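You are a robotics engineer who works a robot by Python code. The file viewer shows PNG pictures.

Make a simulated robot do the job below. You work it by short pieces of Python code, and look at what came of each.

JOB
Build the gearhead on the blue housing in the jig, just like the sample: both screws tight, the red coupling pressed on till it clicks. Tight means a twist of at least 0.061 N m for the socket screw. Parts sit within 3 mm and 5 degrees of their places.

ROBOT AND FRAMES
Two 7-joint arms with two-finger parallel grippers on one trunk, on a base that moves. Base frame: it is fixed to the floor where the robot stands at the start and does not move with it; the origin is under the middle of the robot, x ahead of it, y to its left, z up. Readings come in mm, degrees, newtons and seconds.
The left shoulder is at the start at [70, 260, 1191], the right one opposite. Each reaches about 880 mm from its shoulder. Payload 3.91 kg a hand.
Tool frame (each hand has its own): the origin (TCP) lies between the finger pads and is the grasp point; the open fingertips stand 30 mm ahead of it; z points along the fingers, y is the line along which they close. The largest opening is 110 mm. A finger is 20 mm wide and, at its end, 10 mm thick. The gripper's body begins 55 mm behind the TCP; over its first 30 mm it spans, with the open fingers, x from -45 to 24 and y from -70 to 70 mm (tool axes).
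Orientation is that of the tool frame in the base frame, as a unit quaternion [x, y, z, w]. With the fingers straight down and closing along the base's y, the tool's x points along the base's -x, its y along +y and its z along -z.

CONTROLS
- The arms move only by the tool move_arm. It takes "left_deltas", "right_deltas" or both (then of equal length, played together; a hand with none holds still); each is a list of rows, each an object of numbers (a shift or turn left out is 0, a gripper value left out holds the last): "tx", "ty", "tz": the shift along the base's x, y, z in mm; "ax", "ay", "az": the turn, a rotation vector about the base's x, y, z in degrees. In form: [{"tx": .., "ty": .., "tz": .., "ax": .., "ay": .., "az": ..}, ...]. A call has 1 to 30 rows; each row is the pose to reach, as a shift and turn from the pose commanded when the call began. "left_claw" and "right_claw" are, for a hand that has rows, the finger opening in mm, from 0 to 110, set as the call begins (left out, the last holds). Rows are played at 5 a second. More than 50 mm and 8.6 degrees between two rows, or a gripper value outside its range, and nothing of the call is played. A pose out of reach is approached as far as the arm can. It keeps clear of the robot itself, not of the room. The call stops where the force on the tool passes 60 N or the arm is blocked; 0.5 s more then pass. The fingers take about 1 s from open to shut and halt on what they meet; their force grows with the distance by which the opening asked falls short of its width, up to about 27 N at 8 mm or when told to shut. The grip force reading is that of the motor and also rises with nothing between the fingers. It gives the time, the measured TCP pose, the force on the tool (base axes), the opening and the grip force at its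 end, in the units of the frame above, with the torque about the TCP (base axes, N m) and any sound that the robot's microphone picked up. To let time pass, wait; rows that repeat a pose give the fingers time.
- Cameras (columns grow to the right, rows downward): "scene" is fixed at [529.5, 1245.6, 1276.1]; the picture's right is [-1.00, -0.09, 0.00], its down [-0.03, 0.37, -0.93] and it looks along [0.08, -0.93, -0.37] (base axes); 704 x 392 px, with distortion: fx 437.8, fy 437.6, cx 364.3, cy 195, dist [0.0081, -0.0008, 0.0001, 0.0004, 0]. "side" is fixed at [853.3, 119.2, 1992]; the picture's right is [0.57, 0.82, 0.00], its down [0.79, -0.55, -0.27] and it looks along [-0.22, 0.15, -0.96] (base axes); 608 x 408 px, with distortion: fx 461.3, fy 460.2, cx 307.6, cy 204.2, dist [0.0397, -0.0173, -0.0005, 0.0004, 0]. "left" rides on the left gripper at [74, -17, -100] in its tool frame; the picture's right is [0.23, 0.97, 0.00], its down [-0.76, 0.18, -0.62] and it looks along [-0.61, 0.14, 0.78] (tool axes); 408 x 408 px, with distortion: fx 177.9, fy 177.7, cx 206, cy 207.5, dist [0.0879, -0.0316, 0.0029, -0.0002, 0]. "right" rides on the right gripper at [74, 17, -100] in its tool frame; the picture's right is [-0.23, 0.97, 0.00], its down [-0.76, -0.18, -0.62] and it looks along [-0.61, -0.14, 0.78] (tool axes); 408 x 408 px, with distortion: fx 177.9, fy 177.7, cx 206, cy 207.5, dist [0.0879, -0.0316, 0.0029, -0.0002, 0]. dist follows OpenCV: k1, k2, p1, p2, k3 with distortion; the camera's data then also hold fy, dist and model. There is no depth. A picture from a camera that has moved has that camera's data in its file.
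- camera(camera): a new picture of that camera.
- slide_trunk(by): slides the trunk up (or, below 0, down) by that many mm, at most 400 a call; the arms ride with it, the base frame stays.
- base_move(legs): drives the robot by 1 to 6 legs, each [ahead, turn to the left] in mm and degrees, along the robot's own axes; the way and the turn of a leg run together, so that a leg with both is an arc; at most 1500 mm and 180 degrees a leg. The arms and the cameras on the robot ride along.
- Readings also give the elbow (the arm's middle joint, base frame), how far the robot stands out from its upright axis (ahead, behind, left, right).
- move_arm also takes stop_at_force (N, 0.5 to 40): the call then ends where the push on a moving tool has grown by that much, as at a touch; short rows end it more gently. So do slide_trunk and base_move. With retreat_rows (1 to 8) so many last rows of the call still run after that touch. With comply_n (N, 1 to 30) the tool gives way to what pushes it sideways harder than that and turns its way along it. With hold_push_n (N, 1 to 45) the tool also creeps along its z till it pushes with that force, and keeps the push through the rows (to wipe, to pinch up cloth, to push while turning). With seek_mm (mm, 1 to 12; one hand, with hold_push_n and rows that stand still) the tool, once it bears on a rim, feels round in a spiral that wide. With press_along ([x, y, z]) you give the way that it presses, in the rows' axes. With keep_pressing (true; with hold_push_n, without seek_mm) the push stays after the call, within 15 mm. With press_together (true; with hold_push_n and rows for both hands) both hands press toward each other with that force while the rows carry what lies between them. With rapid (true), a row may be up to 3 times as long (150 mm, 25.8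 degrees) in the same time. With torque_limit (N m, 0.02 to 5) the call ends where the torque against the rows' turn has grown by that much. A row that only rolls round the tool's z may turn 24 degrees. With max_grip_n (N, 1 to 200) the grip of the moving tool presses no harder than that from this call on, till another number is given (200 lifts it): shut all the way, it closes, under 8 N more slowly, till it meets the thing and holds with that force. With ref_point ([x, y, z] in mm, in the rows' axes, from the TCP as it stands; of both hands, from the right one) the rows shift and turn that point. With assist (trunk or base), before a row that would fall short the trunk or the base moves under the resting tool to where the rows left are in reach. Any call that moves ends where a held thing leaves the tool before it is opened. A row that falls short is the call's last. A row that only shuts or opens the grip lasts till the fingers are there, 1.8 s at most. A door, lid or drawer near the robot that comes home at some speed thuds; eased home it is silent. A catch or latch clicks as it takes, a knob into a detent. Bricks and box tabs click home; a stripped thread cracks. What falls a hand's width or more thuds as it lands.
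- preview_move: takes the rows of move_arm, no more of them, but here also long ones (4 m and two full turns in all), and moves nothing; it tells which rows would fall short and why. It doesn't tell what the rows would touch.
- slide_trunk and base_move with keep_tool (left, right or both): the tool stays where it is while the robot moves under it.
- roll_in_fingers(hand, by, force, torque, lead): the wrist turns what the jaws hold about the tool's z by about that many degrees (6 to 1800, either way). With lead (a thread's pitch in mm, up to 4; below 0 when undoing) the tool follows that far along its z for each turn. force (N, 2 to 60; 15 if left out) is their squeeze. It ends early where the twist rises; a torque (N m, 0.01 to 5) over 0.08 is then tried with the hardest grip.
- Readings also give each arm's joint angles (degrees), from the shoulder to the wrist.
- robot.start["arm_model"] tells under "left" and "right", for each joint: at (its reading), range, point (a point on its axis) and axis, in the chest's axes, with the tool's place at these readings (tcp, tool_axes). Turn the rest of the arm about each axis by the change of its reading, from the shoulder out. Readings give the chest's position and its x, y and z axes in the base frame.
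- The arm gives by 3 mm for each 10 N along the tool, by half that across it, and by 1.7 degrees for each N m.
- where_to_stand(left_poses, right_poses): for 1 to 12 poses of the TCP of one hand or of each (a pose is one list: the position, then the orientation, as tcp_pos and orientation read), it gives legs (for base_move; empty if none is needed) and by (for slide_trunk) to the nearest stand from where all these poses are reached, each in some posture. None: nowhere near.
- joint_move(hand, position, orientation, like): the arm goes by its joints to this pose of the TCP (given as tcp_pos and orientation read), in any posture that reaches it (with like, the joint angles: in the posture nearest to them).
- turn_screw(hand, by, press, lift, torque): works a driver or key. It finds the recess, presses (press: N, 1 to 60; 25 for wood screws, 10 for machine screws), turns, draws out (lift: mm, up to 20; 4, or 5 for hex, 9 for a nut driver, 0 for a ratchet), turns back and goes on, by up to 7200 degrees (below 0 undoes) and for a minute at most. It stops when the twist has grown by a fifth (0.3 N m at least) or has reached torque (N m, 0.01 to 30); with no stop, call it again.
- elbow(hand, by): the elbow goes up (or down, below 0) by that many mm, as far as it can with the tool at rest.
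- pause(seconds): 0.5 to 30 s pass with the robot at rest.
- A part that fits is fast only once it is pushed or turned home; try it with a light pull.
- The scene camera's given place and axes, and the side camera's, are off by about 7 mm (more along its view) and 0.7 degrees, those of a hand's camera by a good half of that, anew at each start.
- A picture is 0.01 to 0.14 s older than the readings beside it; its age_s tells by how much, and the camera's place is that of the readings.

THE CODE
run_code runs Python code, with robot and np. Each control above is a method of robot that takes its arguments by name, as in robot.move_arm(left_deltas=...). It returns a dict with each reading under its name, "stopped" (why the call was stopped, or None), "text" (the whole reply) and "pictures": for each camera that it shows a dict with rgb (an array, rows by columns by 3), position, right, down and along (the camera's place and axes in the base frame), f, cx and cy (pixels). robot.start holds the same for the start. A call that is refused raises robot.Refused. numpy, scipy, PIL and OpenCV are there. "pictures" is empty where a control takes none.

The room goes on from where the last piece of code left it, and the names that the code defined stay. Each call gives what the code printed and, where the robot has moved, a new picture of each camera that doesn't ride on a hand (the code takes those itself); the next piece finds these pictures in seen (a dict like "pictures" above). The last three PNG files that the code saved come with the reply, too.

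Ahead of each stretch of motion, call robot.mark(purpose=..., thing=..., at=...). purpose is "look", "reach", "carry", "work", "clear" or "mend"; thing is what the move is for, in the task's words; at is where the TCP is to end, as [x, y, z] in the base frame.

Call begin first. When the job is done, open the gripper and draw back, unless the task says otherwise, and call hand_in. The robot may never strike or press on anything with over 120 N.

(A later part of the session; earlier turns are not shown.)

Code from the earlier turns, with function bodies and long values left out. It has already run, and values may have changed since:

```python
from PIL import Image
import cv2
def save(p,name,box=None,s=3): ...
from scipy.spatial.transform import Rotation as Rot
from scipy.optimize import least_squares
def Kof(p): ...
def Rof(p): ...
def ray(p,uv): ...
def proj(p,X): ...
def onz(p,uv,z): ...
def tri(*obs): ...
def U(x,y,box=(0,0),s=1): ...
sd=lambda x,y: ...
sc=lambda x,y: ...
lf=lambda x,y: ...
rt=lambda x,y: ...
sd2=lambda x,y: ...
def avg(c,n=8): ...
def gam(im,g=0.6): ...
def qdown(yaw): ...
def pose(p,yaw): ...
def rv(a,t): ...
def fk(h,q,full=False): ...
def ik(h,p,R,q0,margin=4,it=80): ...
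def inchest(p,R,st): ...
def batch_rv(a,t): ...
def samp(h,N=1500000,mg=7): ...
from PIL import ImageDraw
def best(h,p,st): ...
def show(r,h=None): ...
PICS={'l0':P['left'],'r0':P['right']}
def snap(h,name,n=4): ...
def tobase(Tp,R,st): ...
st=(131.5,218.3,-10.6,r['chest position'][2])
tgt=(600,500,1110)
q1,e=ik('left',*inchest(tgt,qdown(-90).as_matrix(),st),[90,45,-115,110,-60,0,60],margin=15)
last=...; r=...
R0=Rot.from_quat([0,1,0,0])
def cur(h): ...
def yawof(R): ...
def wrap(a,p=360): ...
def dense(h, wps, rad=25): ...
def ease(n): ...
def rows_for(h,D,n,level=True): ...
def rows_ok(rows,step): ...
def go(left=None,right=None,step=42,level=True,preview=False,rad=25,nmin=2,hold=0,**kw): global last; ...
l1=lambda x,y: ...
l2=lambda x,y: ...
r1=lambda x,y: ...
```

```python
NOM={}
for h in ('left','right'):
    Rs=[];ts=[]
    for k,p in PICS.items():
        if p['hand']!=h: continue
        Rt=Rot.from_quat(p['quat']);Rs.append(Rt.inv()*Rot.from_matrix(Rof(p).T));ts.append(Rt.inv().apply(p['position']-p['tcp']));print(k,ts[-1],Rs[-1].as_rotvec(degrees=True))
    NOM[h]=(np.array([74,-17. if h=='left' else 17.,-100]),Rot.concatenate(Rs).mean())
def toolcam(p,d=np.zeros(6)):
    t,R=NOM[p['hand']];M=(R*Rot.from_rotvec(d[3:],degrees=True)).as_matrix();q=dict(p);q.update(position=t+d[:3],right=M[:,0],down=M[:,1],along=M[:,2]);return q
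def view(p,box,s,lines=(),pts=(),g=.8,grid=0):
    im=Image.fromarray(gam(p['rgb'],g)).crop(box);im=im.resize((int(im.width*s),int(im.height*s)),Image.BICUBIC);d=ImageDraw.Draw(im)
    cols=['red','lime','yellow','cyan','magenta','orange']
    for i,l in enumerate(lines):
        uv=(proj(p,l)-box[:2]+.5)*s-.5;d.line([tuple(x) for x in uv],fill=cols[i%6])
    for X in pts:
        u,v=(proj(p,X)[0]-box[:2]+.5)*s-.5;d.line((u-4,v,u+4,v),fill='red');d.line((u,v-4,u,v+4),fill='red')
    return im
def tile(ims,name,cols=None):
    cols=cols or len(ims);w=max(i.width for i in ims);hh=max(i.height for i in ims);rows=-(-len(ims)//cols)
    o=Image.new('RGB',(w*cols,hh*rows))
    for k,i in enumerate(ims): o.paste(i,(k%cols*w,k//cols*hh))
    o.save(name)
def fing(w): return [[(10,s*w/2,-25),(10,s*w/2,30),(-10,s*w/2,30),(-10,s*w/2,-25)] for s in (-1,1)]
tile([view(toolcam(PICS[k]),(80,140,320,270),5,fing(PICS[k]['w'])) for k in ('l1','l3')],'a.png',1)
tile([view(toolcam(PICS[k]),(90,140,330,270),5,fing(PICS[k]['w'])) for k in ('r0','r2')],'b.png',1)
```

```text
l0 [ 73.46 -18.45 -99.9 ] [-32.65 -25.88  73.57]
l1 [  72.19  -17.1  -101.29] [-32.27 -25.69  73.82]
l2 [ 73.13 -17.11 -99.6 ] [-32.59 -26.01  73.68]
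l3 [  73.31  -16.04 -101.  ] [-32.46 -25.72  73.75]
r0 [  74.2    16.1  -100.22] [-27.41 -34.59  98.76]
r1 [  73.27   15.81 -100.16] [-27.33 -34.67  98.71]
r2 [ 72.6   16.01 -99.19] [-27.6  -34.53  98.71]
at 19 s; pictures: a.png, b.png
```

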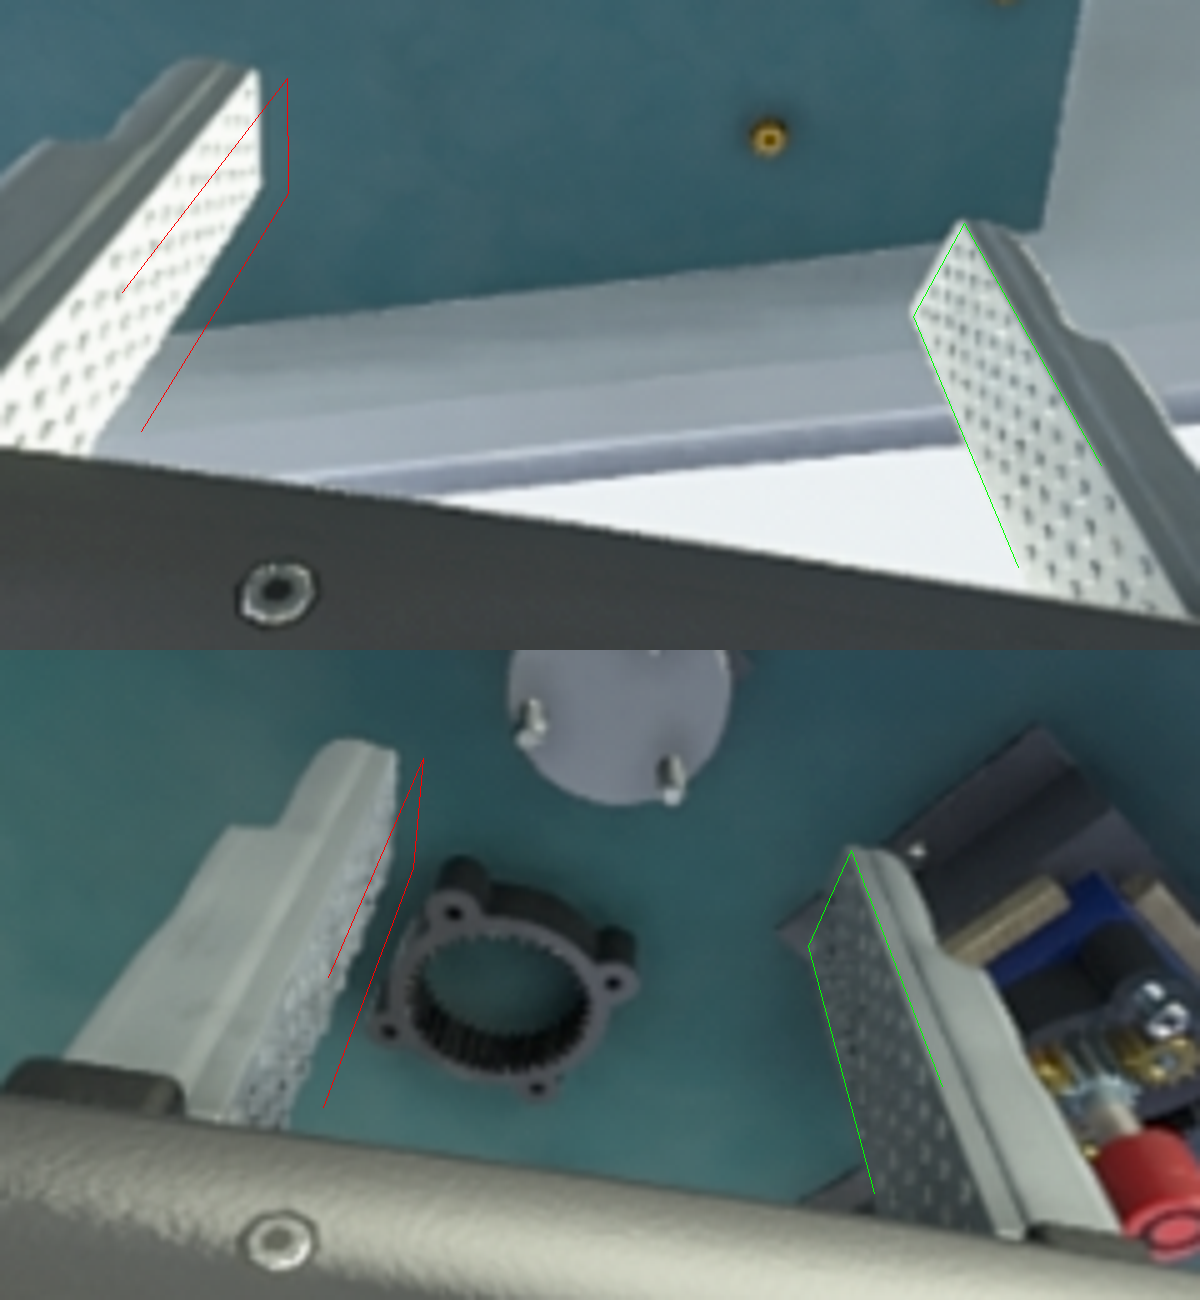

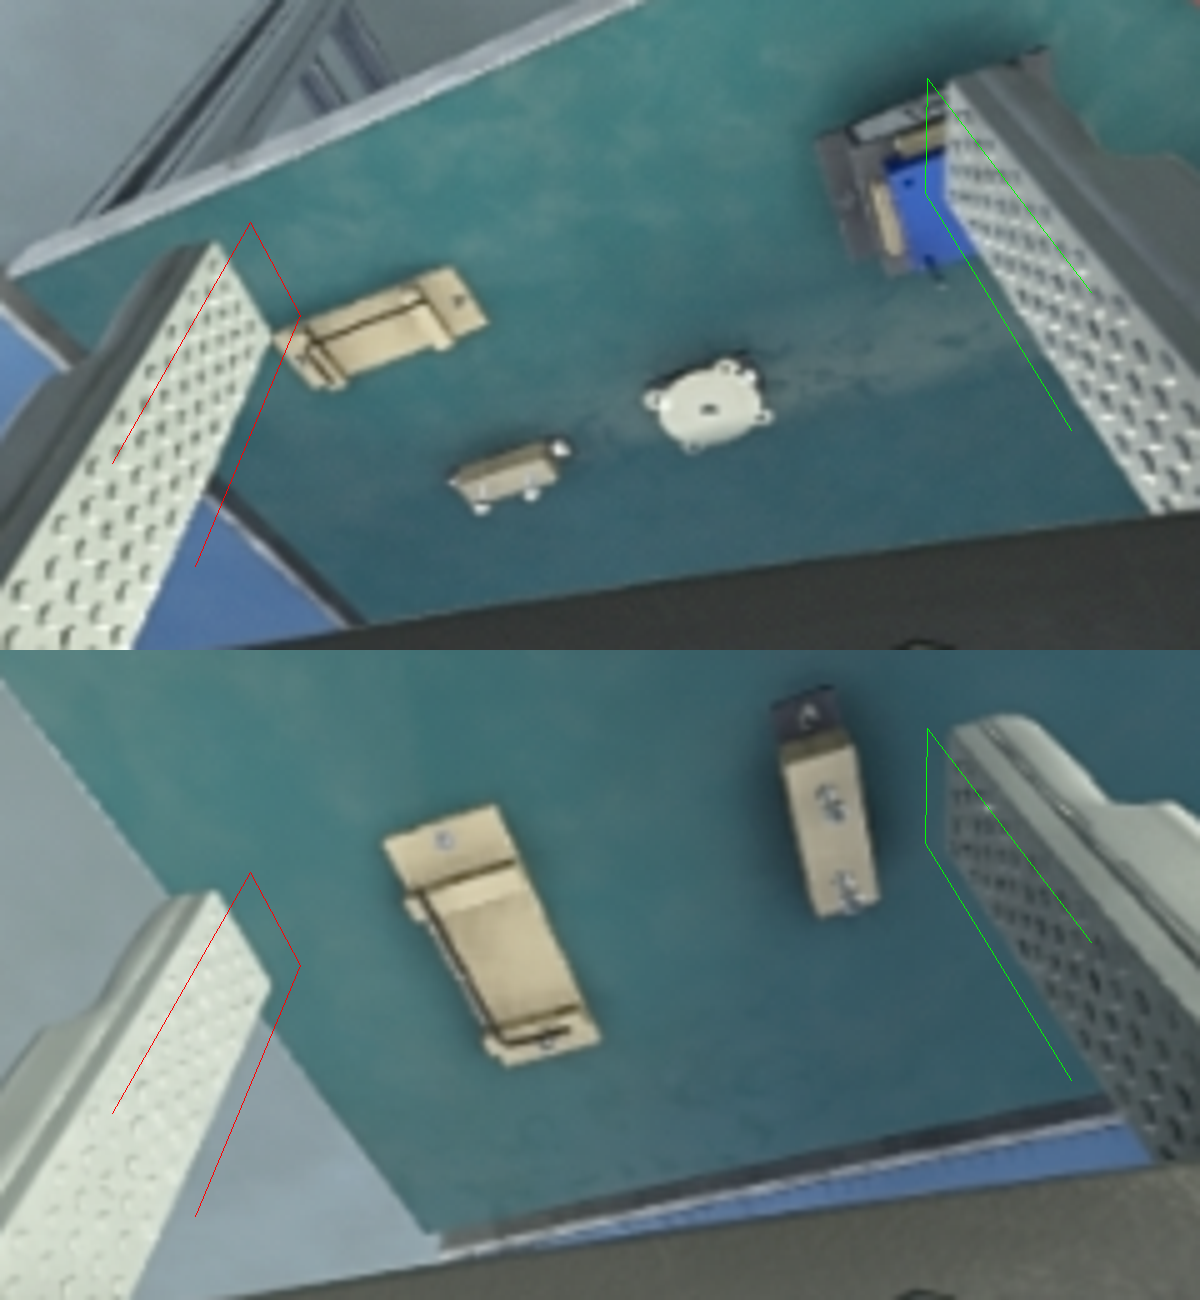

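```python
def toolpose(p):
    t,R=NOM[p['hand']];Rt=Rot.from_matrix(Rof(p).T)*R.inv();return p['position']-Rt.apply(t),Rt
def eul(R): return (R*R0.inv()).as_euler('zyx',degrees=True)
for k,p in PICS.items():
    a,b=toolpose(p);print(k,a,eul(b),'|',p['tcp'],eul(Rot.from_quat(p['quat'])),Rof(p)[:,2]*100)
for i in range(3):
    p=robot.camera(camera='left')['pictures']['left'];print(p['position'],p['along']*100)
def ortho(p,c,size,z,res=1.,interp=cv2.INTER_CUBIC,ang=0):
    # x to the right, y up
    sx,sy=(size,size) if np.isscalar(size) else size
    nx,ny=int(sx/res),int(sy/res);X,Y=np.meshgrid((np.arange(nx)-nx/2)*res,-(np.arange(ny)-ny/2)*res)
    W=np.c_[X.ravel()+c[0],Y.ravel()+c[1],np.full(X.size,z)];uv=fproj(p,W).astype(np.float32)
    return cv2.remap(p['rgb'],uv[:,0].reshape(ny,nx),uv[:,1].reshape(ny,nx),interp)
def fproj(p,X):
    c=(np.atleast_2d(X)-p['position'])@Rof(p).T;zz=np.maximum(c[:,2],1e-3);x=c[:,0]/zz;y=c[:,1]/zz;k1,k2,p1,p2,_=p['dist'];r2=x*x+y*y;bad=r2>3.2
    f=1+k1*r2+k2*r2*r2;u=(x*f+2*p1*x*y+p2*(r2+2*x*x))*p['f']+p['cx'];v=(y*f+p1*(r2+2*y*y)+2*p2*x*y)*p['fy']+p['cy']
    u[bad]=-50;return np.c_[u,v]
proj=lambda p,X:fproj(p,np.array(X,float))
tile([Image.fromarray(gam(ortho(PICS[k],(560,420),560,848,1.),.8)) for k in ('l0','l1','l2','l3')],'a.png',2)
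```

```text
l0 [ 437.15  457.69 1207.2 ] [ 0.   -0.15  0.05] | [ 436.4  458.9 1207.1] [-0.11  0.   -0.  ] [ -0.06  62.55 -78.03]
r0 [ 316.75  -14.44 1230.19] [-0.03  0.14  0.11] | [ 317.   -13.5 1230. ] [-0.    0.11  0.11] [  0.12  62.2  -78.31]
l1 [ 644.53  588.84 1206.37] [-10.52   0.02  -0.03] | [ 643.2  589.4 1205.4] [-10.44  -0.23  -0.02] [ -0.14  62.31 -78.22]
r1 [ 439.68  147.29 1228.94] [-10.69   0.05   0.01] | [ 439.3  148.8 1228.8] [-10.67  -0.01   0.11] [ -0.03  62.35 -78.18]
l2 [ 599.6   499.09 1110.54] [-90.27   0.03  -0.19] | [ 599.8  500.3 1110.7] [-90.24   0.    -0.  ] [ -0.2   62.58 -78.  ]
l3 [607.36 433.58 984.79] [-139.77   -0.1     0.03] | [607.1 434.7 983.9] [-139.76    0.     -0.  ] [  0.03  62.22 -78.29]
r2 [ 630.91  -52.08 1090.64] [-85.     0.29   0.01] | [ 631.5  -50.5 1091.4] [-85.06   0.41   0.06] [ -0.52  62.46 -78.09]
[ 652.7  494.3 1084.9] [-37.08 -49.97 -78.29]
[ 652.7  494.3 1084.9] [-37.08 -49.97 -78.29]
[ 652.7  494.3 1084.9] [-37.08 -49.97 -78.29]
at 19 s; pictures: a.png
```

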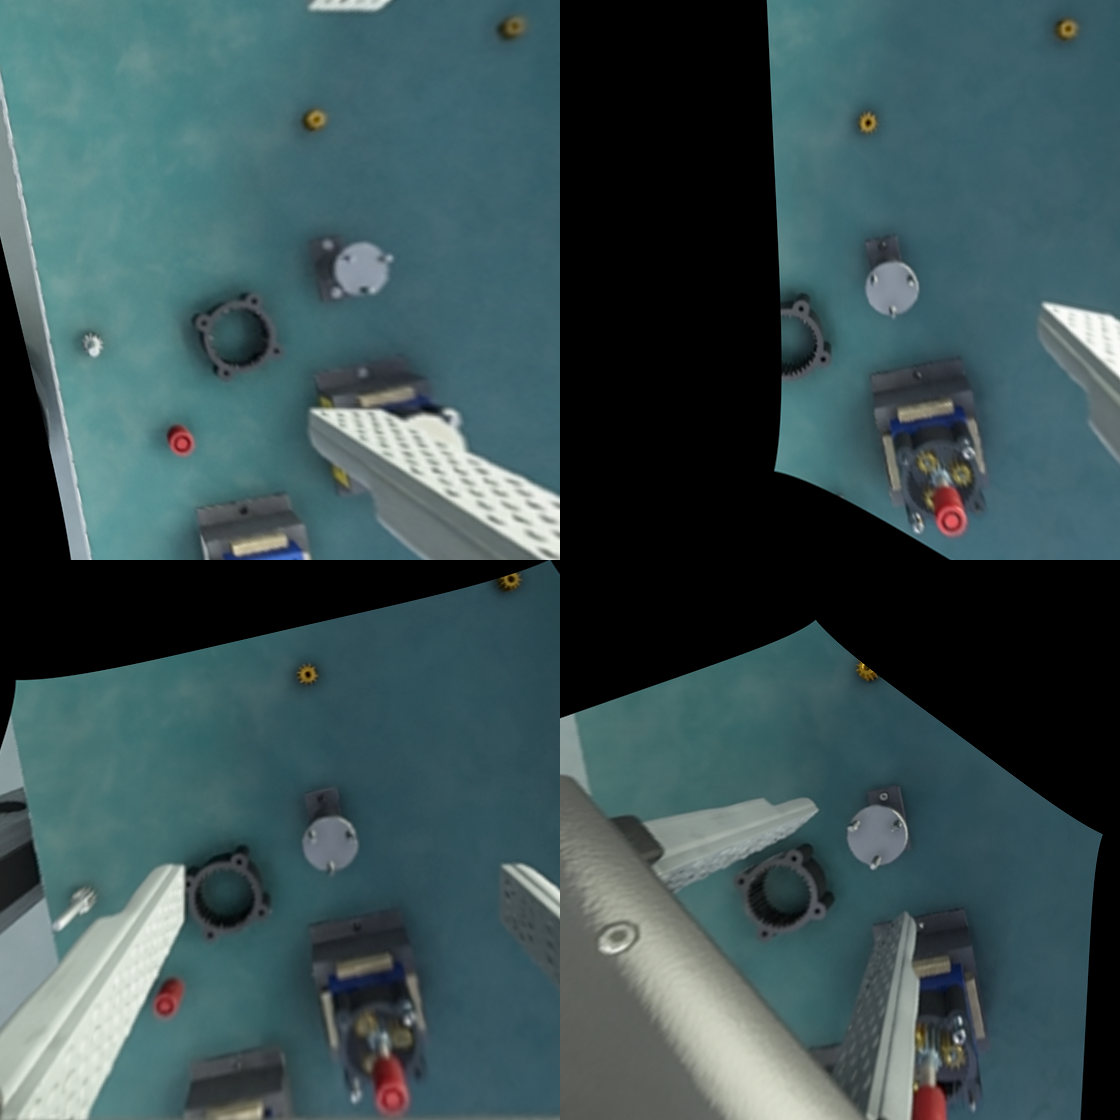

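```python
from scipy import ndimage as ndi
from scipy.optimize import minimize
CAL={'left':np.zeros(6),'right':np.zeros(6)};OFF={}
def prior_pose(p):
    a,b=toolpose(p);return (a+np.array([-.2,1.2,-.2])+p['tcp'])/2,Rot.concatenate([b,Rot.from_quat(p['quat'])]).mean()
def mkcam(p,d,o):
    if 'pp' not in p: a,b=prior_pose(p);p['pp']=(a,b.as_matrix())
    a,b=p['pp'];Rt=Rot.from_rotvec(o[3:],degrees=True).as_matrix()@b;t,R=NOM[p['hand']]
    M=Rt@(R*Rot.from_rotvec(d[3:],degrees=True)).as_matrix();q=dict(p)
    q.update(position=a+o[:3]+Rt@(t+d[:3]),right=M[:,0],down=M[:,1],along=M[:,2],T=a+o[:3],RT=Rt);return q
def C(k): return mkcam(PICS[k],CAL[PICS[k]['hand']],OFF.get(k,np.zeros(6)))
def TC(k): return toolcam(PICS[k],CAL[PICS[k]['hand']])
def chan(p,w): return ndi.spline_filter(p['rgb'].astype(float)@np.array(w,float))
def smp(p,I,X):
    uv=fproj(p,X.reshape(-1,3));return ndi.map_coordinates(I,[uv[:,1],uv[:,0]],order=3,prefilter=False,mode='nearest').reshape(X.shape[:-1])
def circ(c,r,n=48,a0=0,a1=360):
    a=np.radians(np.linspace(a0,a1,n+1));return np.array(c,float)+np.c_[r*np.cos(a),r*np.sin(a),0*a]
LUM=(.33,.34,.33)
def findc(p,c,r,w=LUM,pol=1,win=5,dr=None,I=None):
    # pol=1: darker inside
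    I=chan(p,w) if I is None else I;c=np.array(c,float);dr=dr or min(r*.6,.7*np.linalg.norm(c-p['position'])/p['f'])
    o=circ((0,0,0),r+dr)[:-1];i=circ((0,0,0),r-dr)[:-1]
    def sc(D):
        D=np.c_[np.atleast_2d(D),np.zeros(len(np.atleast_2d(D)))][:,None]+c
        g=pol*(smp(p,I,D+o)-smp(p,I,D+i));return (np.sign(g)*np.sqrt(np.abs(g)+4)-2*np.sign(g)).mean(1)
    g=np.arange(-win,win+.01,.5);G=np.array([(a,b) for a in g for b in g]);d0=G[np.argmax(sc(G))]
    m=minimize(lambda d:-sc(d)[0],d0,method='Nelder-Mead',options=dict(xatol=.01,fatol=1e-3,initial_simplex=[d0,d0+[.4,0],d0+[0,.4]]))
    return c+np.r_[m.x,0],-m.fun
l3=lambda x,y:(PICS['l3'],U(x,y,(0,0),3))
OBS={}  # (pic,landmark)->(uv,sigma)
def ob(k,s,box=(0,0),sig=.5,**kw):
    for n,xy in kw.items(): OBS[k,n]=(np.array(U(*xy,box,s)),sig)
ob('l0',2.5,hc=(107,297),ringW=(421,296),ringS=(363,306),ringE=(386,367),ringN=(441,357),carr=(455,453),p1=(588,446),p3=(604,575),hSW=(54,259),hNE=(157,333),coup=(279,232))
ob('l1',3,ringN=(287,50),ringE=(212,98),carr=(362,245),p1=(607,221),p2=(846,408),p3=(701,503),stop=(53,322))
ob('l2',3,ringN=(475,472),ringW=(403,487),ringS=(433,554),ringE=(505,543),carr=(608,479),p1=(634,149),p3=(1132,12),coup=(376,613),stop=(615,722))
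ob('l3',3,ringN=(512,577),ringW=(473,648),ringS=(562,683),ringE=(607,620),carr=(612,449),stop=(947,767))
ob('r0',2.5,coup=(840,342),cov=(579,553))
ob('r1',3,hc=(665,447),hSW=(621,439),hNE=(709,455),coup=(795,257),ringW=(981,202),ringS=(905,274),ringE=(938,332),ringN=(1018,264),carr=(1091,376),cov=(573,618))
ob('r2',3,cov=(696,249))
FOB=[]
def fob(k,s,box,dy=0,**kw):
    for n,xy in kw.items(): FOB.append((k,1 if n[0]=='p' else -1,1 if n[1]=='n' else -1,np.array(U(xy[0],xy[1]-dy,box,s))))
fob('l1',5,(80,140),mn=(259,69),mf=(262,186),pn=(965,222),pf=(911,314))
fob('l3',5,(80,140),650,mn=(398,753),mf=(392,864),pn=(851,846),pf=(805,945))
fob('r0',5,(90,140),mn=(216,240),mf=(271,337),pn=(949,83),pf=(946,203))
def BA(verbose=True):
    global LM,FP
    names=sorted({n for k,n in OBS});names=[n for n in names if sum(1 for k,m in OBS if m==n)>1];ks=sorted({k for k,n in OBS if n in names})
    X0=[tri(*[(C(k),OBS[k,n][0]) for k in ks if (k,n) in OBS])[0] for n in names]
    x0=np.r_[CAL['left'],CAL['right'],0,0,0,np.concatenate([OFF.get(k,np.zeros(6)) for k in ks]),np.ravel(X0)]
    idx={k:[i for i,n in enumerate(names) if (k,n) in OBS] for k in ks}
    uv={k:np.array([OBS[k,names[i]][0] for i in idx[k]]) for k in ks};sg={k:np.array([OBS[k,names[i]][1] for i in idx[k]])[:,None] for k in ks}
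    def f(x,rep=False):
        cal={'left':x[:6],'right':x[6:12]};fp=x[12:15];o=x[15:15+6*len(ks)].reshape(-1,6);X=x[15+6*len(ks):].reshape(-1,3)
        r=[x[:12]/np.tile([4,4,4,.4,.4,.4],2),fp/[.7,.7,.5],(o/[.4,.4,.4,.08,.08,.08]).ravel()]
        for j,k in enumerate(ks):
            e=fproj(mkcam(PICS[k],cal[PICS[k]['hand']],o[j]),X[idx[k]])-uv[k];r.append((e/sg[k]).ravel())
            if rep and (verbose is True or k in verbose): print(k,o[j],{names[i]:round(float(np.linalg.norm(v)),2) for i,v in zip(idx[k],e)})
        tc={h:toolcam(PICS[h[0]+'0'],cal[h]) for h in cal};fe=[]
        for k,sy,sx,u in FOB:
            e=fproj(tc[PICS[k]['hand']],np.array([sx*(10+fp[2]),sy*(PICS[k]['w']/2+fp[0]),30+fp[1]]))[0]-u;r.append(e/.35);fe.append(e)
        if rep: print('fingers',np.ravel(fe))
        return np.concatenate(r)
    s=least_squares(f,x0,loss='soft_l1',f_scale=2,max_nfev=25);x=s.x;f(x,True);sd_=np.sqrt(np.diag(np.linalg.pinv(s.jac.T@s.jac)))
    CAL['left'],CAL['right'],FP=x[:6],x[6:12],x[12:15]
    for j,k in enumerate(ks): OFF[k]=x[15+6*j:21+6*j]
    LM=dict(zip(names,x[15+6*len(ks):].reshape(-1,3)))
    print('CAL',CAL,FP,'\nsd',sd_[:15]);print('; '.join(f'{n} {v}' for n,v in LM.items()))
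BA()
```

```text
l0 [ 0.06  0.05  0.04  0.02 -0.02 -0.01] {'carr': 0.14, 'coup': 0.39, 'hNE': 0.14, 'hSW': 0.05, 'hc': 0.08, 'p1': 0.09, 'p3': 0.27, 'ringE': 0.22, 'ringN': 0.64, 'ringS': 0.66, 'ringW': 0.56}
l1 [-0.14  0.17  0.03  0.04  0.04 -0.02] {'carr': 0.58, 'p1': 0.27, 'p3': 0.43, 'ringE': 0.33, 'ringN': 0.42, 'stop': 0.07}
l2 [-0.01 -0.2   0.06 -0.06  0.01 -0.01] {'carr': 0.07, 'coup': 0.22, 'p1': 0.26, 'p3': 0.22, 'ringE': 0.55, 'ringN': 0.57, 'ringS': 0.23, 'ringW': 0.43, 'stop': 0.52}
l3 [ 0.03 -0.02 -0.16  0.01 -0.02  0.01] {'carr': 0.43, 'ringE': 1.03, 'ringN': 0.49, 'ringS': 0.2, 'ringW': 0.33, 'stop': 0.16}
r0 [ 0.11 -0.05  0.03 -0.01 -0.03 -0.03] {'coup': 0.37, 'cov': 0.1}
r1 [-0.05  0.05 -0.02  0.01  0.02  0.01] {'carr': 0.28, 'coup': 0.26, 'cov': 0.1, 'hNE': 0.16, 'hSW': 0.06, 'hc': 0.1, 'ringE': 0.59, 'ringN': 0.23, 'ringS': 0.49, 'ringW': 0.36}
r2 [ 0.  0. -0.  0. -0.  0.] {'cov': 0.01}
fingers [-0.27  0.19 -0.02  0.4  -0.12 -0.24  0.3   0.02  0.32 -0.32 -0.09 -0.11 -0.37  0.25  0.17 -0.26 -0.15  0.13  0.23 -0.18  0.01 -0.13 -0.07  0.15]
CAL {'left': array([-1.2 ,  1.14,  3.14, -0.46,  0.37,  0.15]), 'right': array([-2.79,  0.89,  9.56, -0.24, -0.11,  0.25])} [ 0.75 -0.28 -0.11] 
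sd [0.71 0.42 1.04 0.14 0.12 0.09 0.71 0.41 0.98 0.16 0.13 0.11 0.33 0.71 0.12]
carr [610.02 438.89 900.82]; coup [458.9  273.71 869.23]; cov [673.56  -7.55 872.78]; hNE [554.33 178.84 896.11]; hSW [512.72 119.58 897.48]; hc [533.2  148.92 896.79]; p1 [591.17 583.48 860.89]; p3 [785.95 675.27 860.28]; ringE [549.12 359.64 867.71]; ringN [527.4  408.9  868.57]; ringS [499.99 338.92 868.45]; ringW [479.95 387.05 867.82]; stop [649.9  282.86 955.11]
at 19 s; pictures: none, as the robot has not moved
```

```python
YEL=(1,0,-.6);BLU=(0,.2,.8);RED=(1,0,0)
SPEC={'ringN':(2.3,LUM,1),'ringS':(2.3,LUM,1),'ringE':(2.3,LUM,1),'ringW':(2.3,LUM,1),'hc':(6,BLU,1),'hSW':(2.2,BLU,1),'hNE':(2.2,BLU,1),'p1':(3,YEL,1),'p2':(3,YEL,1),'p3':(3,YEL,1),'coup':(7,RED,1),'stop':(7,RED,1)}
def refine(keys,win=1.5,name='a.png',sig=.3):
    ims=[]
    for k,n in keys:
        if n not in SPEC or n not in LM: continue
        p=C(k);r_,w,pol=SPEC[n];X,s=findc(p,LM[n],r_,w,pol,win);uv=proj(p,X)[0];OBS[k,n]=(uv,sig)
        im=Image.fromarray(gam(ortho(p,X,24,X[2],.16),.7));d=ImageDraw.Draw(im);rr=r_/.16;d.ellipse((75-rr,75-rr,75+rr,75+rr),outline='lime');d.text((2,2),f'{k} {n} {s:.1f}');ims.append(im)
    tile(ims,name,min(8,len(ims)))
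refine(list(OBS));BA()
def oview(p,c,size,z,res,circles=(),g=.7,tick=5):
    im=Image.fromarray(gam(ortho(p,c,size,z,res),g));d=ImageDraw.Draw(im);w,hh=im.size
    for cc,r_ in circles:
        u=w/2+(cc[0]-c[0])/res;v=hh/2-(cc[1]-c[1])/res;d.ellipse((u-r_/res,v-r_/res,u+r_/res,v+r_/res),outline='lime')
    return im
c=LM['carr'];rc=np.mean([LM['ring'+x] for x in 'NESW'],0)
tile([oview(C(k),c,60,c[2],.12,[(c,24)]) for k in ('l1','l2','l3')]+[oview(C(k),rc,100,rc[2],.2,[(rc,36)],.5) for k in ('l0','l2','l3')],'b.png',3)
tile([view(C('l3'),(230,150,350,270),7,g=.7),view(C('l1'),(0,55,100,135),8,g=.7)],'c.png')
```

```text
l0 [-0.02  0.05  0.09  0.02 -0.01 -0.01] {'carr': 0.32, 'coup': 0.08, 'hNE': 0.03, 'hSW': 0.09, 'hc': 0.02, 'p1': 0.01, 'p3': 0.15, 'ringE': 0.02, 'ringN': 0.13, 'ringS': 0.06, 'ringW': 0.05}
l1 [-0.13  0.12  0.14  0.02  0.03 -0.06] {'carr': 0.72, 'p1': 0.11, 'p3': 0.3, 'ringE': 0.2, 'ringN': 0.18, 'stop': 0.11}
l2 [ 0.07 -0.14 -0.18 -0.04 -0.    0.03] {'carr': 0.19, 'coup': 0.08, 'p1': 0.1, 'p3': 0.15, 'ringE': 0.16, 'ringN': 0.09, 'ringS': 0.09, 'ringW': 0.22, 'stop': 0.21}
l3 [-0.01 -0.06 -0.07  0.   -0.    0.02] {'carr': 0.37, 'ringE': 0.13, 'ringN': 0.08, 'ringS': 0.1, 'ringW': 0.08, 'stop': 0.03}
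r0 [ 0.09 -0.04  0.04 -0.   -0.03 -0.02] {'coup': 0.11, 'cov': 0.15}
r1 [-0.01  0.05 -0.02  0.01  0.01  0.  ] {'carr': 0.42, 'coup': 0.03, 'cov': 0.11, 'hNE': 0.03, 'hSW': 0.11, 'hc': 0.03, 'ringE': 0.12, 'ringN': 0.12, 'ringS': 0.07, 'ringW': 0.13}
r2 [ 0.01  0.02 -0.    0.   -0.    0.  ] {'cov': 0.04}
fingers [-0.24  0.17 -0.02  0.4  -0.16 -0.22  0.26  0.03  0.32 -0.34 -0.11 -0.11 -0.34  0.28  0.19 -0.24 -0.15  0.16  0.24 -0.16  0.01 -0.15 -0.08  0.11]
CAL {'left': array([-1.18,  0.88,  2.89, -0.43,  0.46,  0.15]), 'right': array([-2.55,  0.85,  9.45, -0.29, -0.07,  0.28])} [ 0.84 -0.28 -0.1 ] 
sd [0.63 0.38 1.   0.12 0.11 0.09 0.66 0.38 0.95 0.15 0.12 0.1  0.31 0.71 0.11]
carr [610.1  439.04 901.01]; coup [459.14 273.5  870.01]; cov [673.66  -7.51 873.52]; hNE [554.01 179.79 896.29]; hSW [512.97 119.18 896.08]; hc [534.1  149.12 894.63]; p1 [591.32 583.48 861.79]; p3 [784.9  675.3  862.76]; ringE [548.72 360.73 869.23]; ringN [527.87 408.09 869.21]; ringS [501.01 339.71 869.12]; ringW [480.05 387.05 868.99]; stop [649.52 286.08 957.61]
at 19 s; pictures: a.png, b.png, c.png
```

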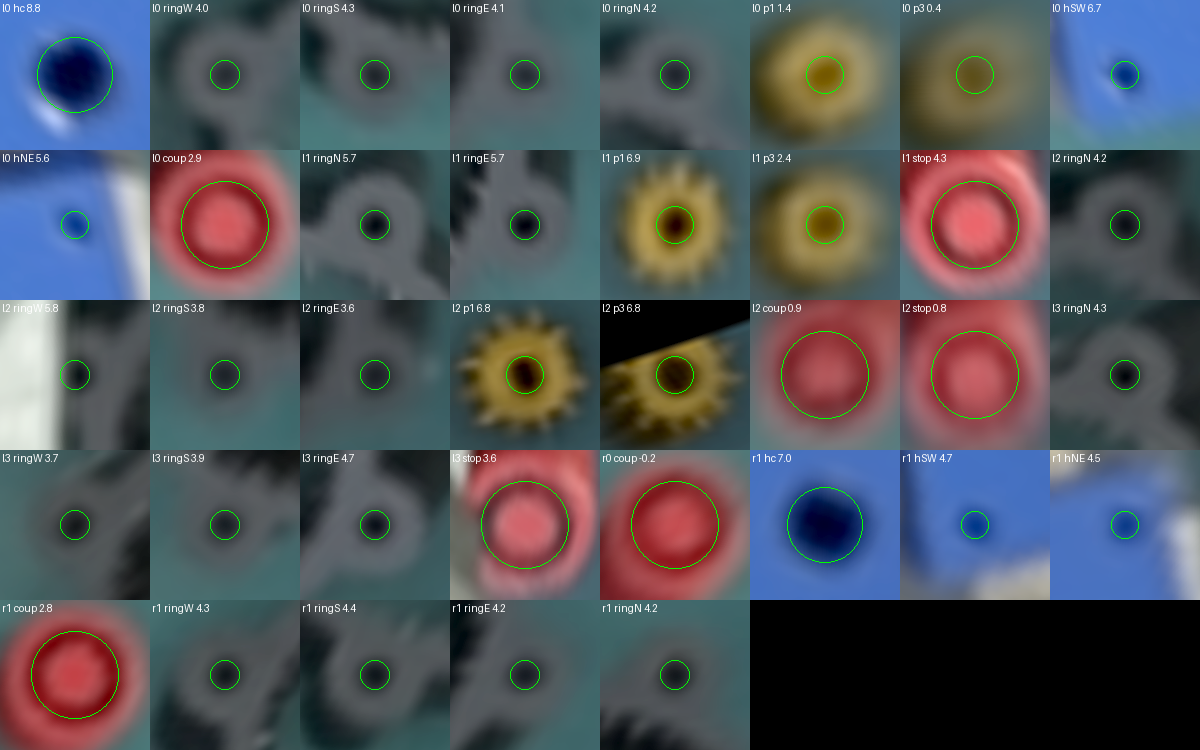

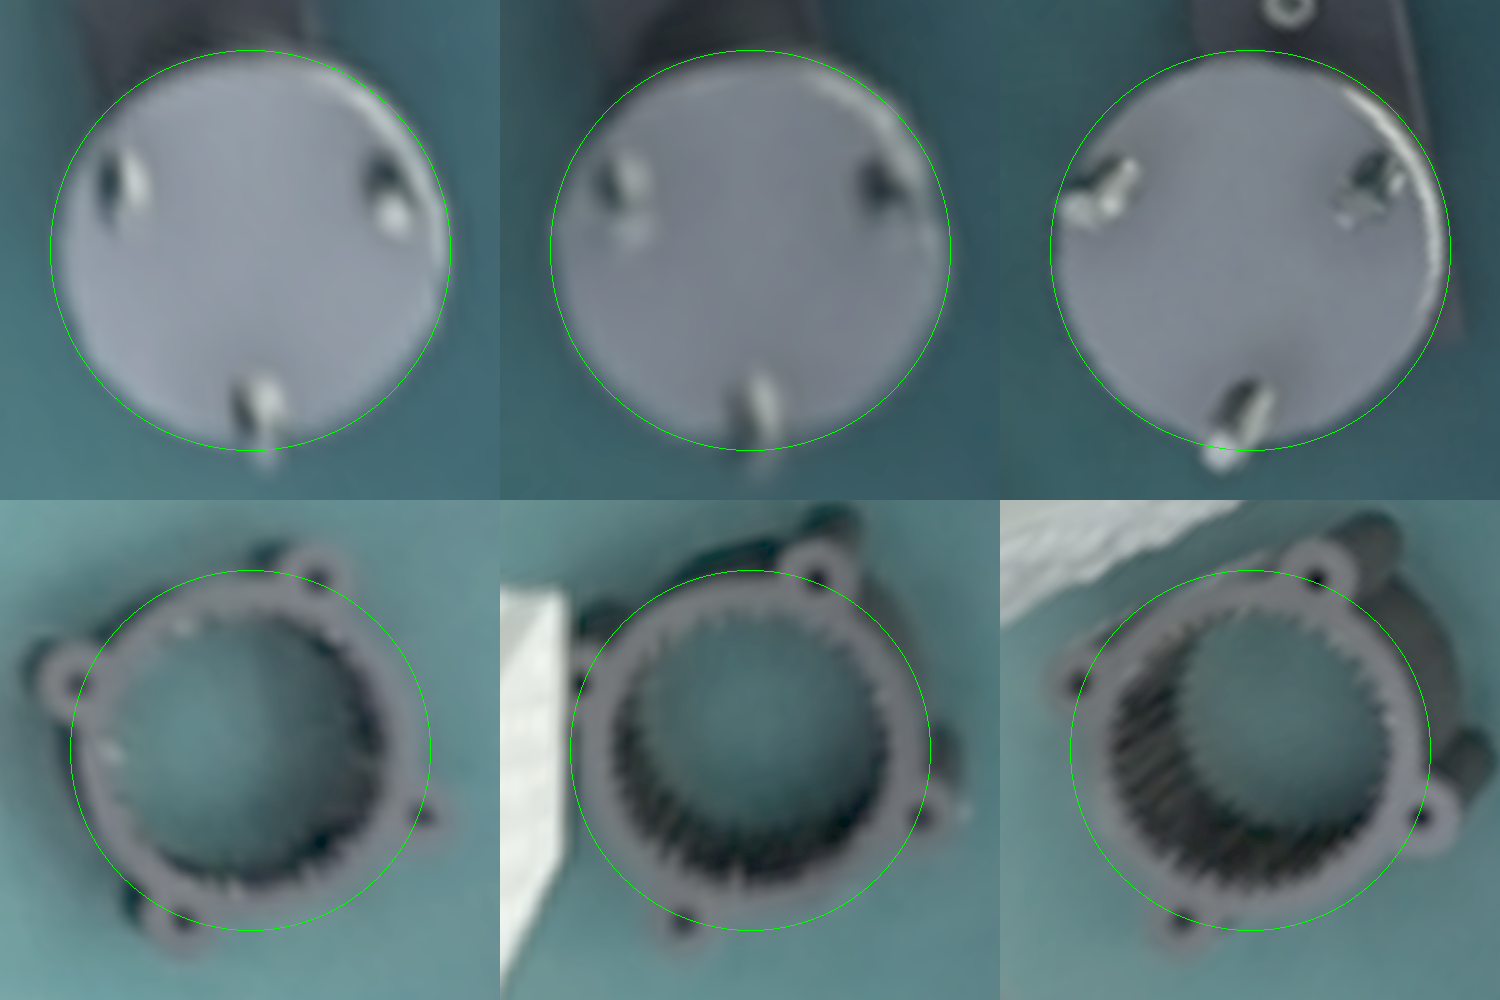

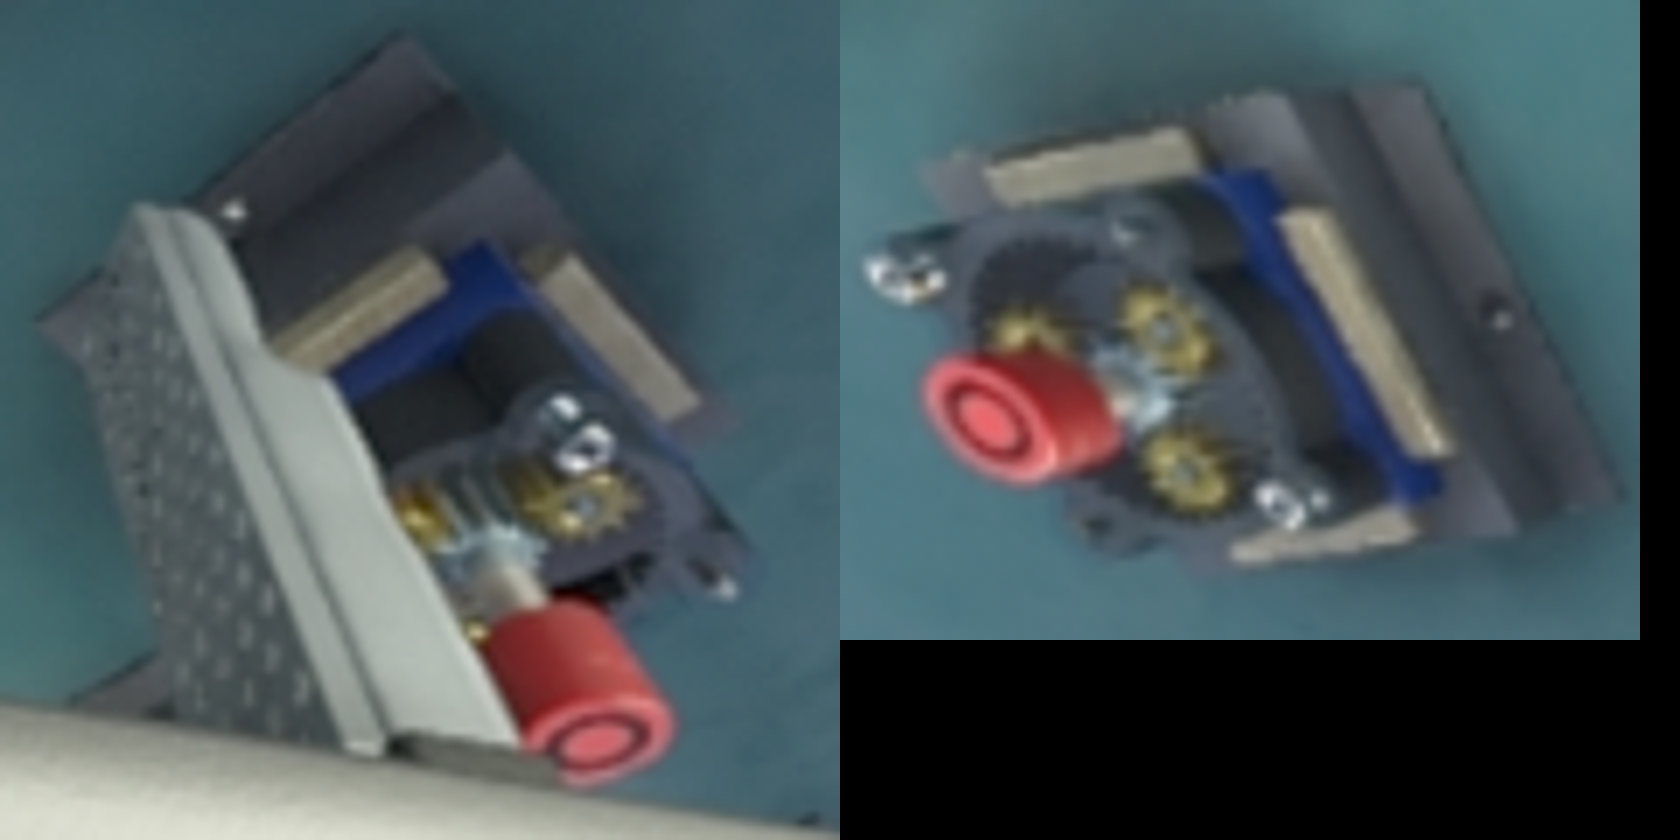

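```python
EST={h:(C(k)['T'],Rot.from_matrix(C(k)['RT'])) for h,k in (('left','l3'),('right','r2'))}
def cur(h): return EST[h][0].copy(),EST[h][1]
def blend(h,p,R,kp,kr):
    a,b=EST[h];EST[h]=(a+kp*(p-a),Rot.from_rotvec(kr*(R*b.inv()).as_rotvec())*b)
def meas(h): return np.array(last[h+'_tcp_pos'],float),Rot.from_quat(last[h+'_orientation'])
def mv(**kw):
    global last
    last=robot.move_arm(**kw)
    for h in ('left','right'):
        if h+'_deltas' not in kw: continue
        w=kw[h+'_deltas'][-1];d=np.array([w.get(k,0) for k in ('tx','ty','tz')],float);a=np.array([w.get(k,0) for k in ('ax','ay','az')],float)
        EST[h]=(EST[h][0]+d,Rot.from_rotvec(a,degrees=True)*EST[h][1]);p,R=meas(h)
        odd=last['stopped'] or any(k in kw for k in ('hold_push_n','comply_n')) or np.linalg.norm(p-EST[h][0])>3.5 or np.degrees((R*EST[h][1].inv()).magnitude())>1.2
        print(h,'aim',EST[h][0],eul(EST[h][1]))
        big=np.linalg.norm(d)>80
        blend(h,p,R,1 if odd else .5 if big else .2,1 if odd else .5 if big else .3);show(last,h)
    return last
def go(left=None,right=None,step=42,level=True,preview=False,rad=25,nmin=2,hold=0,**kw):
    D={h:dense(h,w,rad) for h,w in (('left',left),('right',right)) if w}
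    for n in range(nmin,31):
        RW={h+'_deltas':rows_for(h,D[h],n,level) for h in D}
        if all(rows_ok(x,step) for x in RW.values()): break
    else: raise Exception('too long')
    for k in RW: RW[k]=(RW[k]+[RW[k][-1]]*hold)[:30]
    if preview or n>6:
        t=robot.preview_move(**RW)['text']
        if preview: print(n,t);return
        if 'every row is in reach' not in t: raise Exception(t)
    return mv(**RW,**kw)
_snap=snap
def snap(h,name):
    p=_snap(h,name);a,b=toolpose(p);blend(h,a+np.array([-.2,1.2,-.2]),b,.3,.3);p['pp']=(EST[h][0].copy(),EST[h][1].as_matrix());print(name,'pic pose',a,eul(b),'est',EST[h][0],eul(EST[h][1]));return C(name)
def show(r,h=None):
    for hh in ([h] if h else ['left','right']):
        print(hh,'t',r['time'],'pos',np.array(r[hh+'_tcp_pos']),eul(Rot.from_quat(r[hh+'_orientation'])),'F',np.array(r[hh+'_ft_force']),'M',r[hh+'_wrist_torque'],'w',r[hh+'_grip_width'],'gf',r[hh+'_gripper_force'],'q',np.round(r[hh+'_joint angles']))
    known=('time','left_tcp','right_tcp','left_or','right_or','left_ft','right_ft','left_wr','right_wr','left_gr','right_gr','left_jo','right_jo','left_el','right_el','trunk travel','robot x','stands out','chest ','left joints allow','right joints allow')
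    for l in r['text'].split('\n'):
        if l.strip() and (not l.startswith(known) or 'mean' in l): print('   >>',l)
    if r['stopped']: print('STOPPED',r['stopped'])
robot.mark(purpose='reach',thing='planet carrier',at=[610,439,927])
go(left=[((610,438.7,950),-150),((610,438.7,927),-150)],step=25)
p=snap('left','l4')
tile([view(p,(120,120,290,260),5),oview(p,c,70,c[2],.1,[((610,438.7),23)])],'a.png')
```

```text
left aim [610.  438.7 927. ] [-150.    0.   -0.]
left t 20.3 pos [610.8 439.6 926.3] [-150.2     0.28    0.16] F [-0.9 -0.7 -0.1] M [-0.01, 0.0, -0.02] w 70.1 gf 0.1 q [  82.   40. -123.  106.  -54.  -16.   13.]
l4 pic pose [610.37 437.32 925.19] [-150.11    0.31    0.13] est [610.16 438.77 926.3 ] [-150.08    0.15    0.07]
at 20 s; pictures: scene, side, a.png
```

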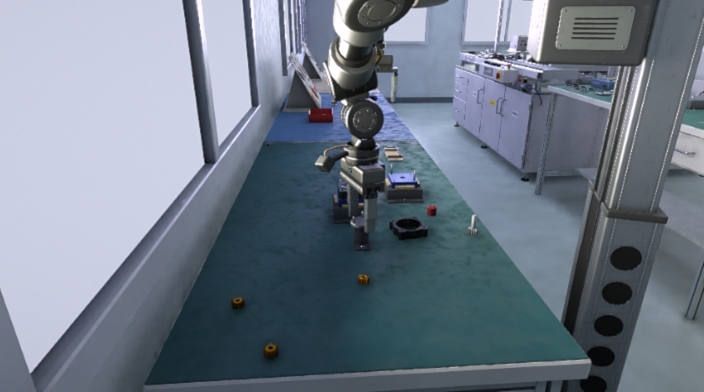

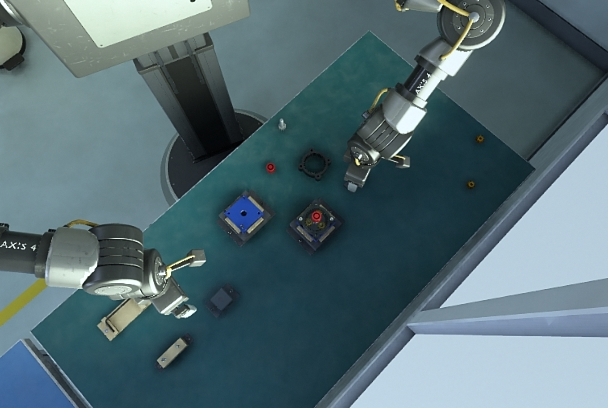

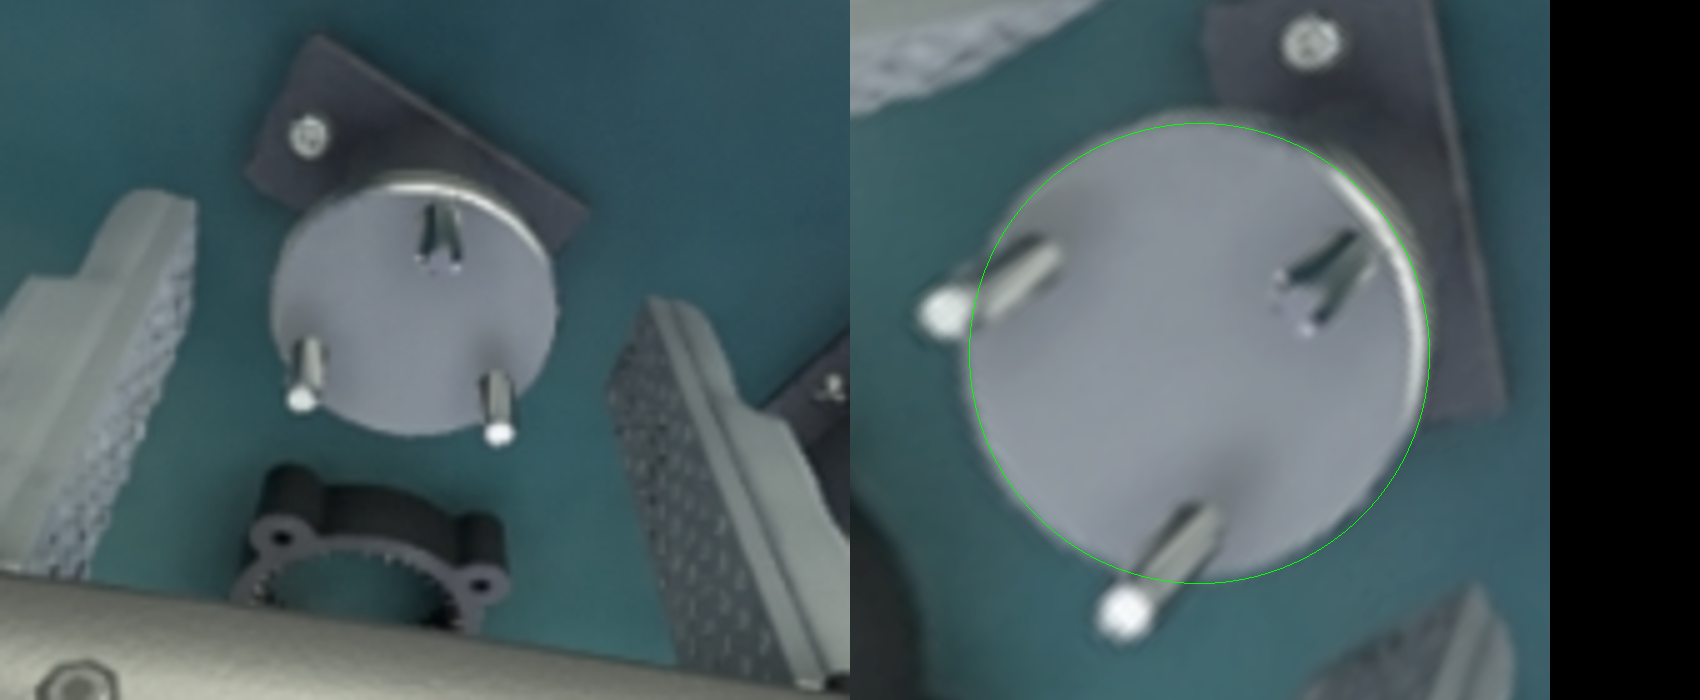

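```python
def edges(p,X,N,w=LUM,pol=0,span=2.,I=None):
    # subpixel edge offsets along normals N at points X; pol=-1: darker outward
    I=chan(p,w) if I is None else I;t=np.linspace(-span,span,81);v=smp(p,I,X[:,None]+t[None,:,None]*N[:,None]);g=np.gradient(ndi.gaussian_filter1d(v,2,axis=1),axis=1)
    g=np.abs(g) if pol==0 else pol*g;j=g.argmax(1);return X+t[j][:,None]*N,g.max(1)/(t[1]-t[0])
def arcpts(p,c,r,a0,a1,n=40,**kw):
    X=circ(c,r,n,a0,a1);return edges(p,X,(X-c)/r,**kw)[0]
def fitc(E,r=None):
    c0=E[:,:2].mean(0)
    A=np.c_[2*(E[:,:2]-c0),np.ones(len(E))];s=np.linalg.lstsq(A,((E[:,:2]-c0)**2).sum(1),rcond=None)[0];x0=np.r_[c0+s[:2],np.sqrt(s[2]+s[0]**2+s[1]**2)]
    s=least_squares(lambda x:np.linalg.norm(E[:,:2]-x[:2],axis=1)-(r or x[2]),x0,loss='cauchy',f_scale=.15);return np.r_[s.x[:2],E[0,2]],(r or s.x[2]),np.median(np.abs(s.fun))
for k in ('l0','l1','l2','l3','l4','r1'):
    p=C(k);c0=np.array([609.8,439.2,902]);d=c0-p['position'];a=np.degrees(np.arctan2(d[1],d[0]))
    E=arcpts(p,c0,23,a-92,a+92,60,pol=-1,span=2.5);X,r_,e=fitc(E);X2,_,_=fitc(E,23);print(k,X,r_,e,X2);OBS[k,'carr']=(proj(p,X2)[0],.3)
refine([('l4','ringN'),('l4','ringE')]);BA(['l3','l4'])
for n,o in (('pin150',[(C('l4'),U(301,398,(120,120),5)),(C('l3'),U(553,472,(0,0),3))]),('pin270',[(C('l4'),U(499,433,(120,120),5)),(C('l3'),U(644,506,(0,0),3))])):
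    print(n,tri(*o),[(z,round(np.linalg.norm((onz(*o[0],z)-LM['carr'])[:2]),2),onz(*o[0],z)) for z in (913,914,915)])
```

```text
l0 [609.47 438.72 902.  ] 23.566473183660865 0.189678907714125 [610.48 438.87 902.  ]
l1 [610.1  440.04 902.  ] 23.437973003371628 0.19191039040224922 [610.15 439.5  902.  ]
l2 [610.   439.81 902.  ] 23.354189984673962 0.204191398878244 [610.  439.3 902. ]
l3 [609.73 438.82 902.  ] 22.35904950679991 0.14022600806382002 [610.17 439.64 902.  ]
l4 [609.4  439.37 902.  ] 22.45489064202497 0.12515486049760582 [610.04 439.63 902.  ]
r1 [610.06 438.34 902.  ] 23.59389223121115 0.27943840650048557 [610.46 438.84 902.  ]
l3 [-0.04 -0.08 -0.02  0.01  0.01 -0.01] {'carr': 0.14, 'ringE': 0.08, 'ringN': 0.06, 'ringS': 0.06, 'ringW': 0.11, 'stop': 0.05}
l4 [ 0.08 -0.11 -0.02 -0.   -0.    0.  ] {'carr': 0.03, 'ringE': 0.04, 'ringN': 0.07}
fingers [-0.25  0.18 -0.03  0.41 -0.18 -0.23  0.24  0.03  0.28 -0.34 -0.14 -0.11 -0.35  0.27  0.18 -0.24 -0.14  0.14  0.25 -0.17  0.02 -0.13 -0.09  0.13]
CAL {'left': array([-1.13,  0.91,  2.8 , -0.43,  0.45,  0.16]), 'right': array([-2.45,  0.74,  9.36, -0.3 , -0.03,  0.27])} [ 0.87 -0.27 -0.09] 
sd [0.57 0.37 0.97 0.11 0.1  0.09 0.63 0.36 0.93 0.15 0.11 0.1  0.29 0.71 0.11]
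carr [610.12 439.45 901.91]; coup [459.07 273.7  870.2 ]; cov [673.75  -7.38 873.62]; hNE [553.96 180.04 896.45]; hSW [512.97 119.4  896.18]; hc [534.07 149.35 894.77]; p1 [591.24 583.58 861.89]; p3 [784.74 675.34 863.01]; ringE [548.62 360.89 869.54]; ringN [527.77 408.28 869.46]; ringS [500.94 339.9  869.33]; ringW [479.98 387.23 869.18]; stop [649.43 286.07 957.7 ]
pin150 (array([593.43, 448.04, 913.77]), array([0.31, 0.31])) [(913, np.float64(18.9), array([592.99, 447.44, 913.  ])), (914, np.float64(18.47), array([593.65, 447.81, 914.  ])), (915, np.float64(18.07), array([594.31, 448.19, 915.  ]))]
pin270 (array([610.91, 422.15, 916.51]), array([0.28, 0.28])) [(913, np.float64(19.25), array([608.98, 420.23, 913.  ])), (914, np.float64(18.6), array([609.49, 420.85, 914.  ])), (915, np.float64(17.97), array([610.  , 421.48, 915.  ]))]
at 20 s; pictures: a.png
```

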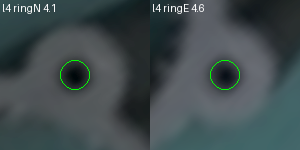

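```python
go(left=[((609.8,439.3,927),-150)],left_claw=0,hold=2)
p=snap('left','l5')
if 38<last['left_grip_width']<48:
    robot.mark(purpose='carry',thing='planet carrier',at=[533.5,149.6,926])
    go(left=[((609.8,439.3,985),-150),((609,437,1000),-151),((575,290,1000),-165)],step=30,rad=12)
    snap('left','l6');sc_=robot.camera(camera='scene')['pictures']['scene']
    tile([view(C('l5'),(120,120,290,260),4),view(C('l6'),(120,120,290,260),4),view(sc_,(340,110,440,210),5.6)],'a.png')
    save(gam(PICS['l6']['rgb'],.8),'b.png',(0,0,408,280),3)
    oview(C('l6'),(649.4,286),110,914,.1).save('c.png')
```

```text
left aim [609.8 439.3 927. ] [-150.    0.   -0.]
left t 21.6 pos [610.5 439.5 927.8] [-149.62   -0.19    0.17] F [-0.4  0.2  0. ] M [-0.05, -0.05, 0.0] w 44.7 gf 26.5 q [  82.   40. -123.  106.  -54.  -16.   13.]
   >> left_mean force: [-0.13, -0.21, -0.05]
   >> right_mean force: [0.02, 0.07, -0.06]
l5 pic pose [610.58 439.53 926.82] [-149.89   -0.16    0.14] est [610.07 439.76 927.  ] [-149.89   -0.09    0.08]
left aim [ 575.  290. 1000.] [-165.    0.   -0.]
left t 24.2 pos [ 575.8  291.  1002.1] [-164.83   -0.02   -0.11] F [ 1.1  0.1 -1.6] M [0.01, 0.0, -0.01] w 44.7 gf 27.3 q [  88.   20. -116.  114.  -65.  -12.   27.]
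l6 pic pose [ 575.61  289.99 1001.47] [-164.83    0.01   -0.25] est [ 575.4   290.71 1001.11] [-164.89   -0.     -0.12]
at 24 s; pictures: scene, side, b.png, c.png
```

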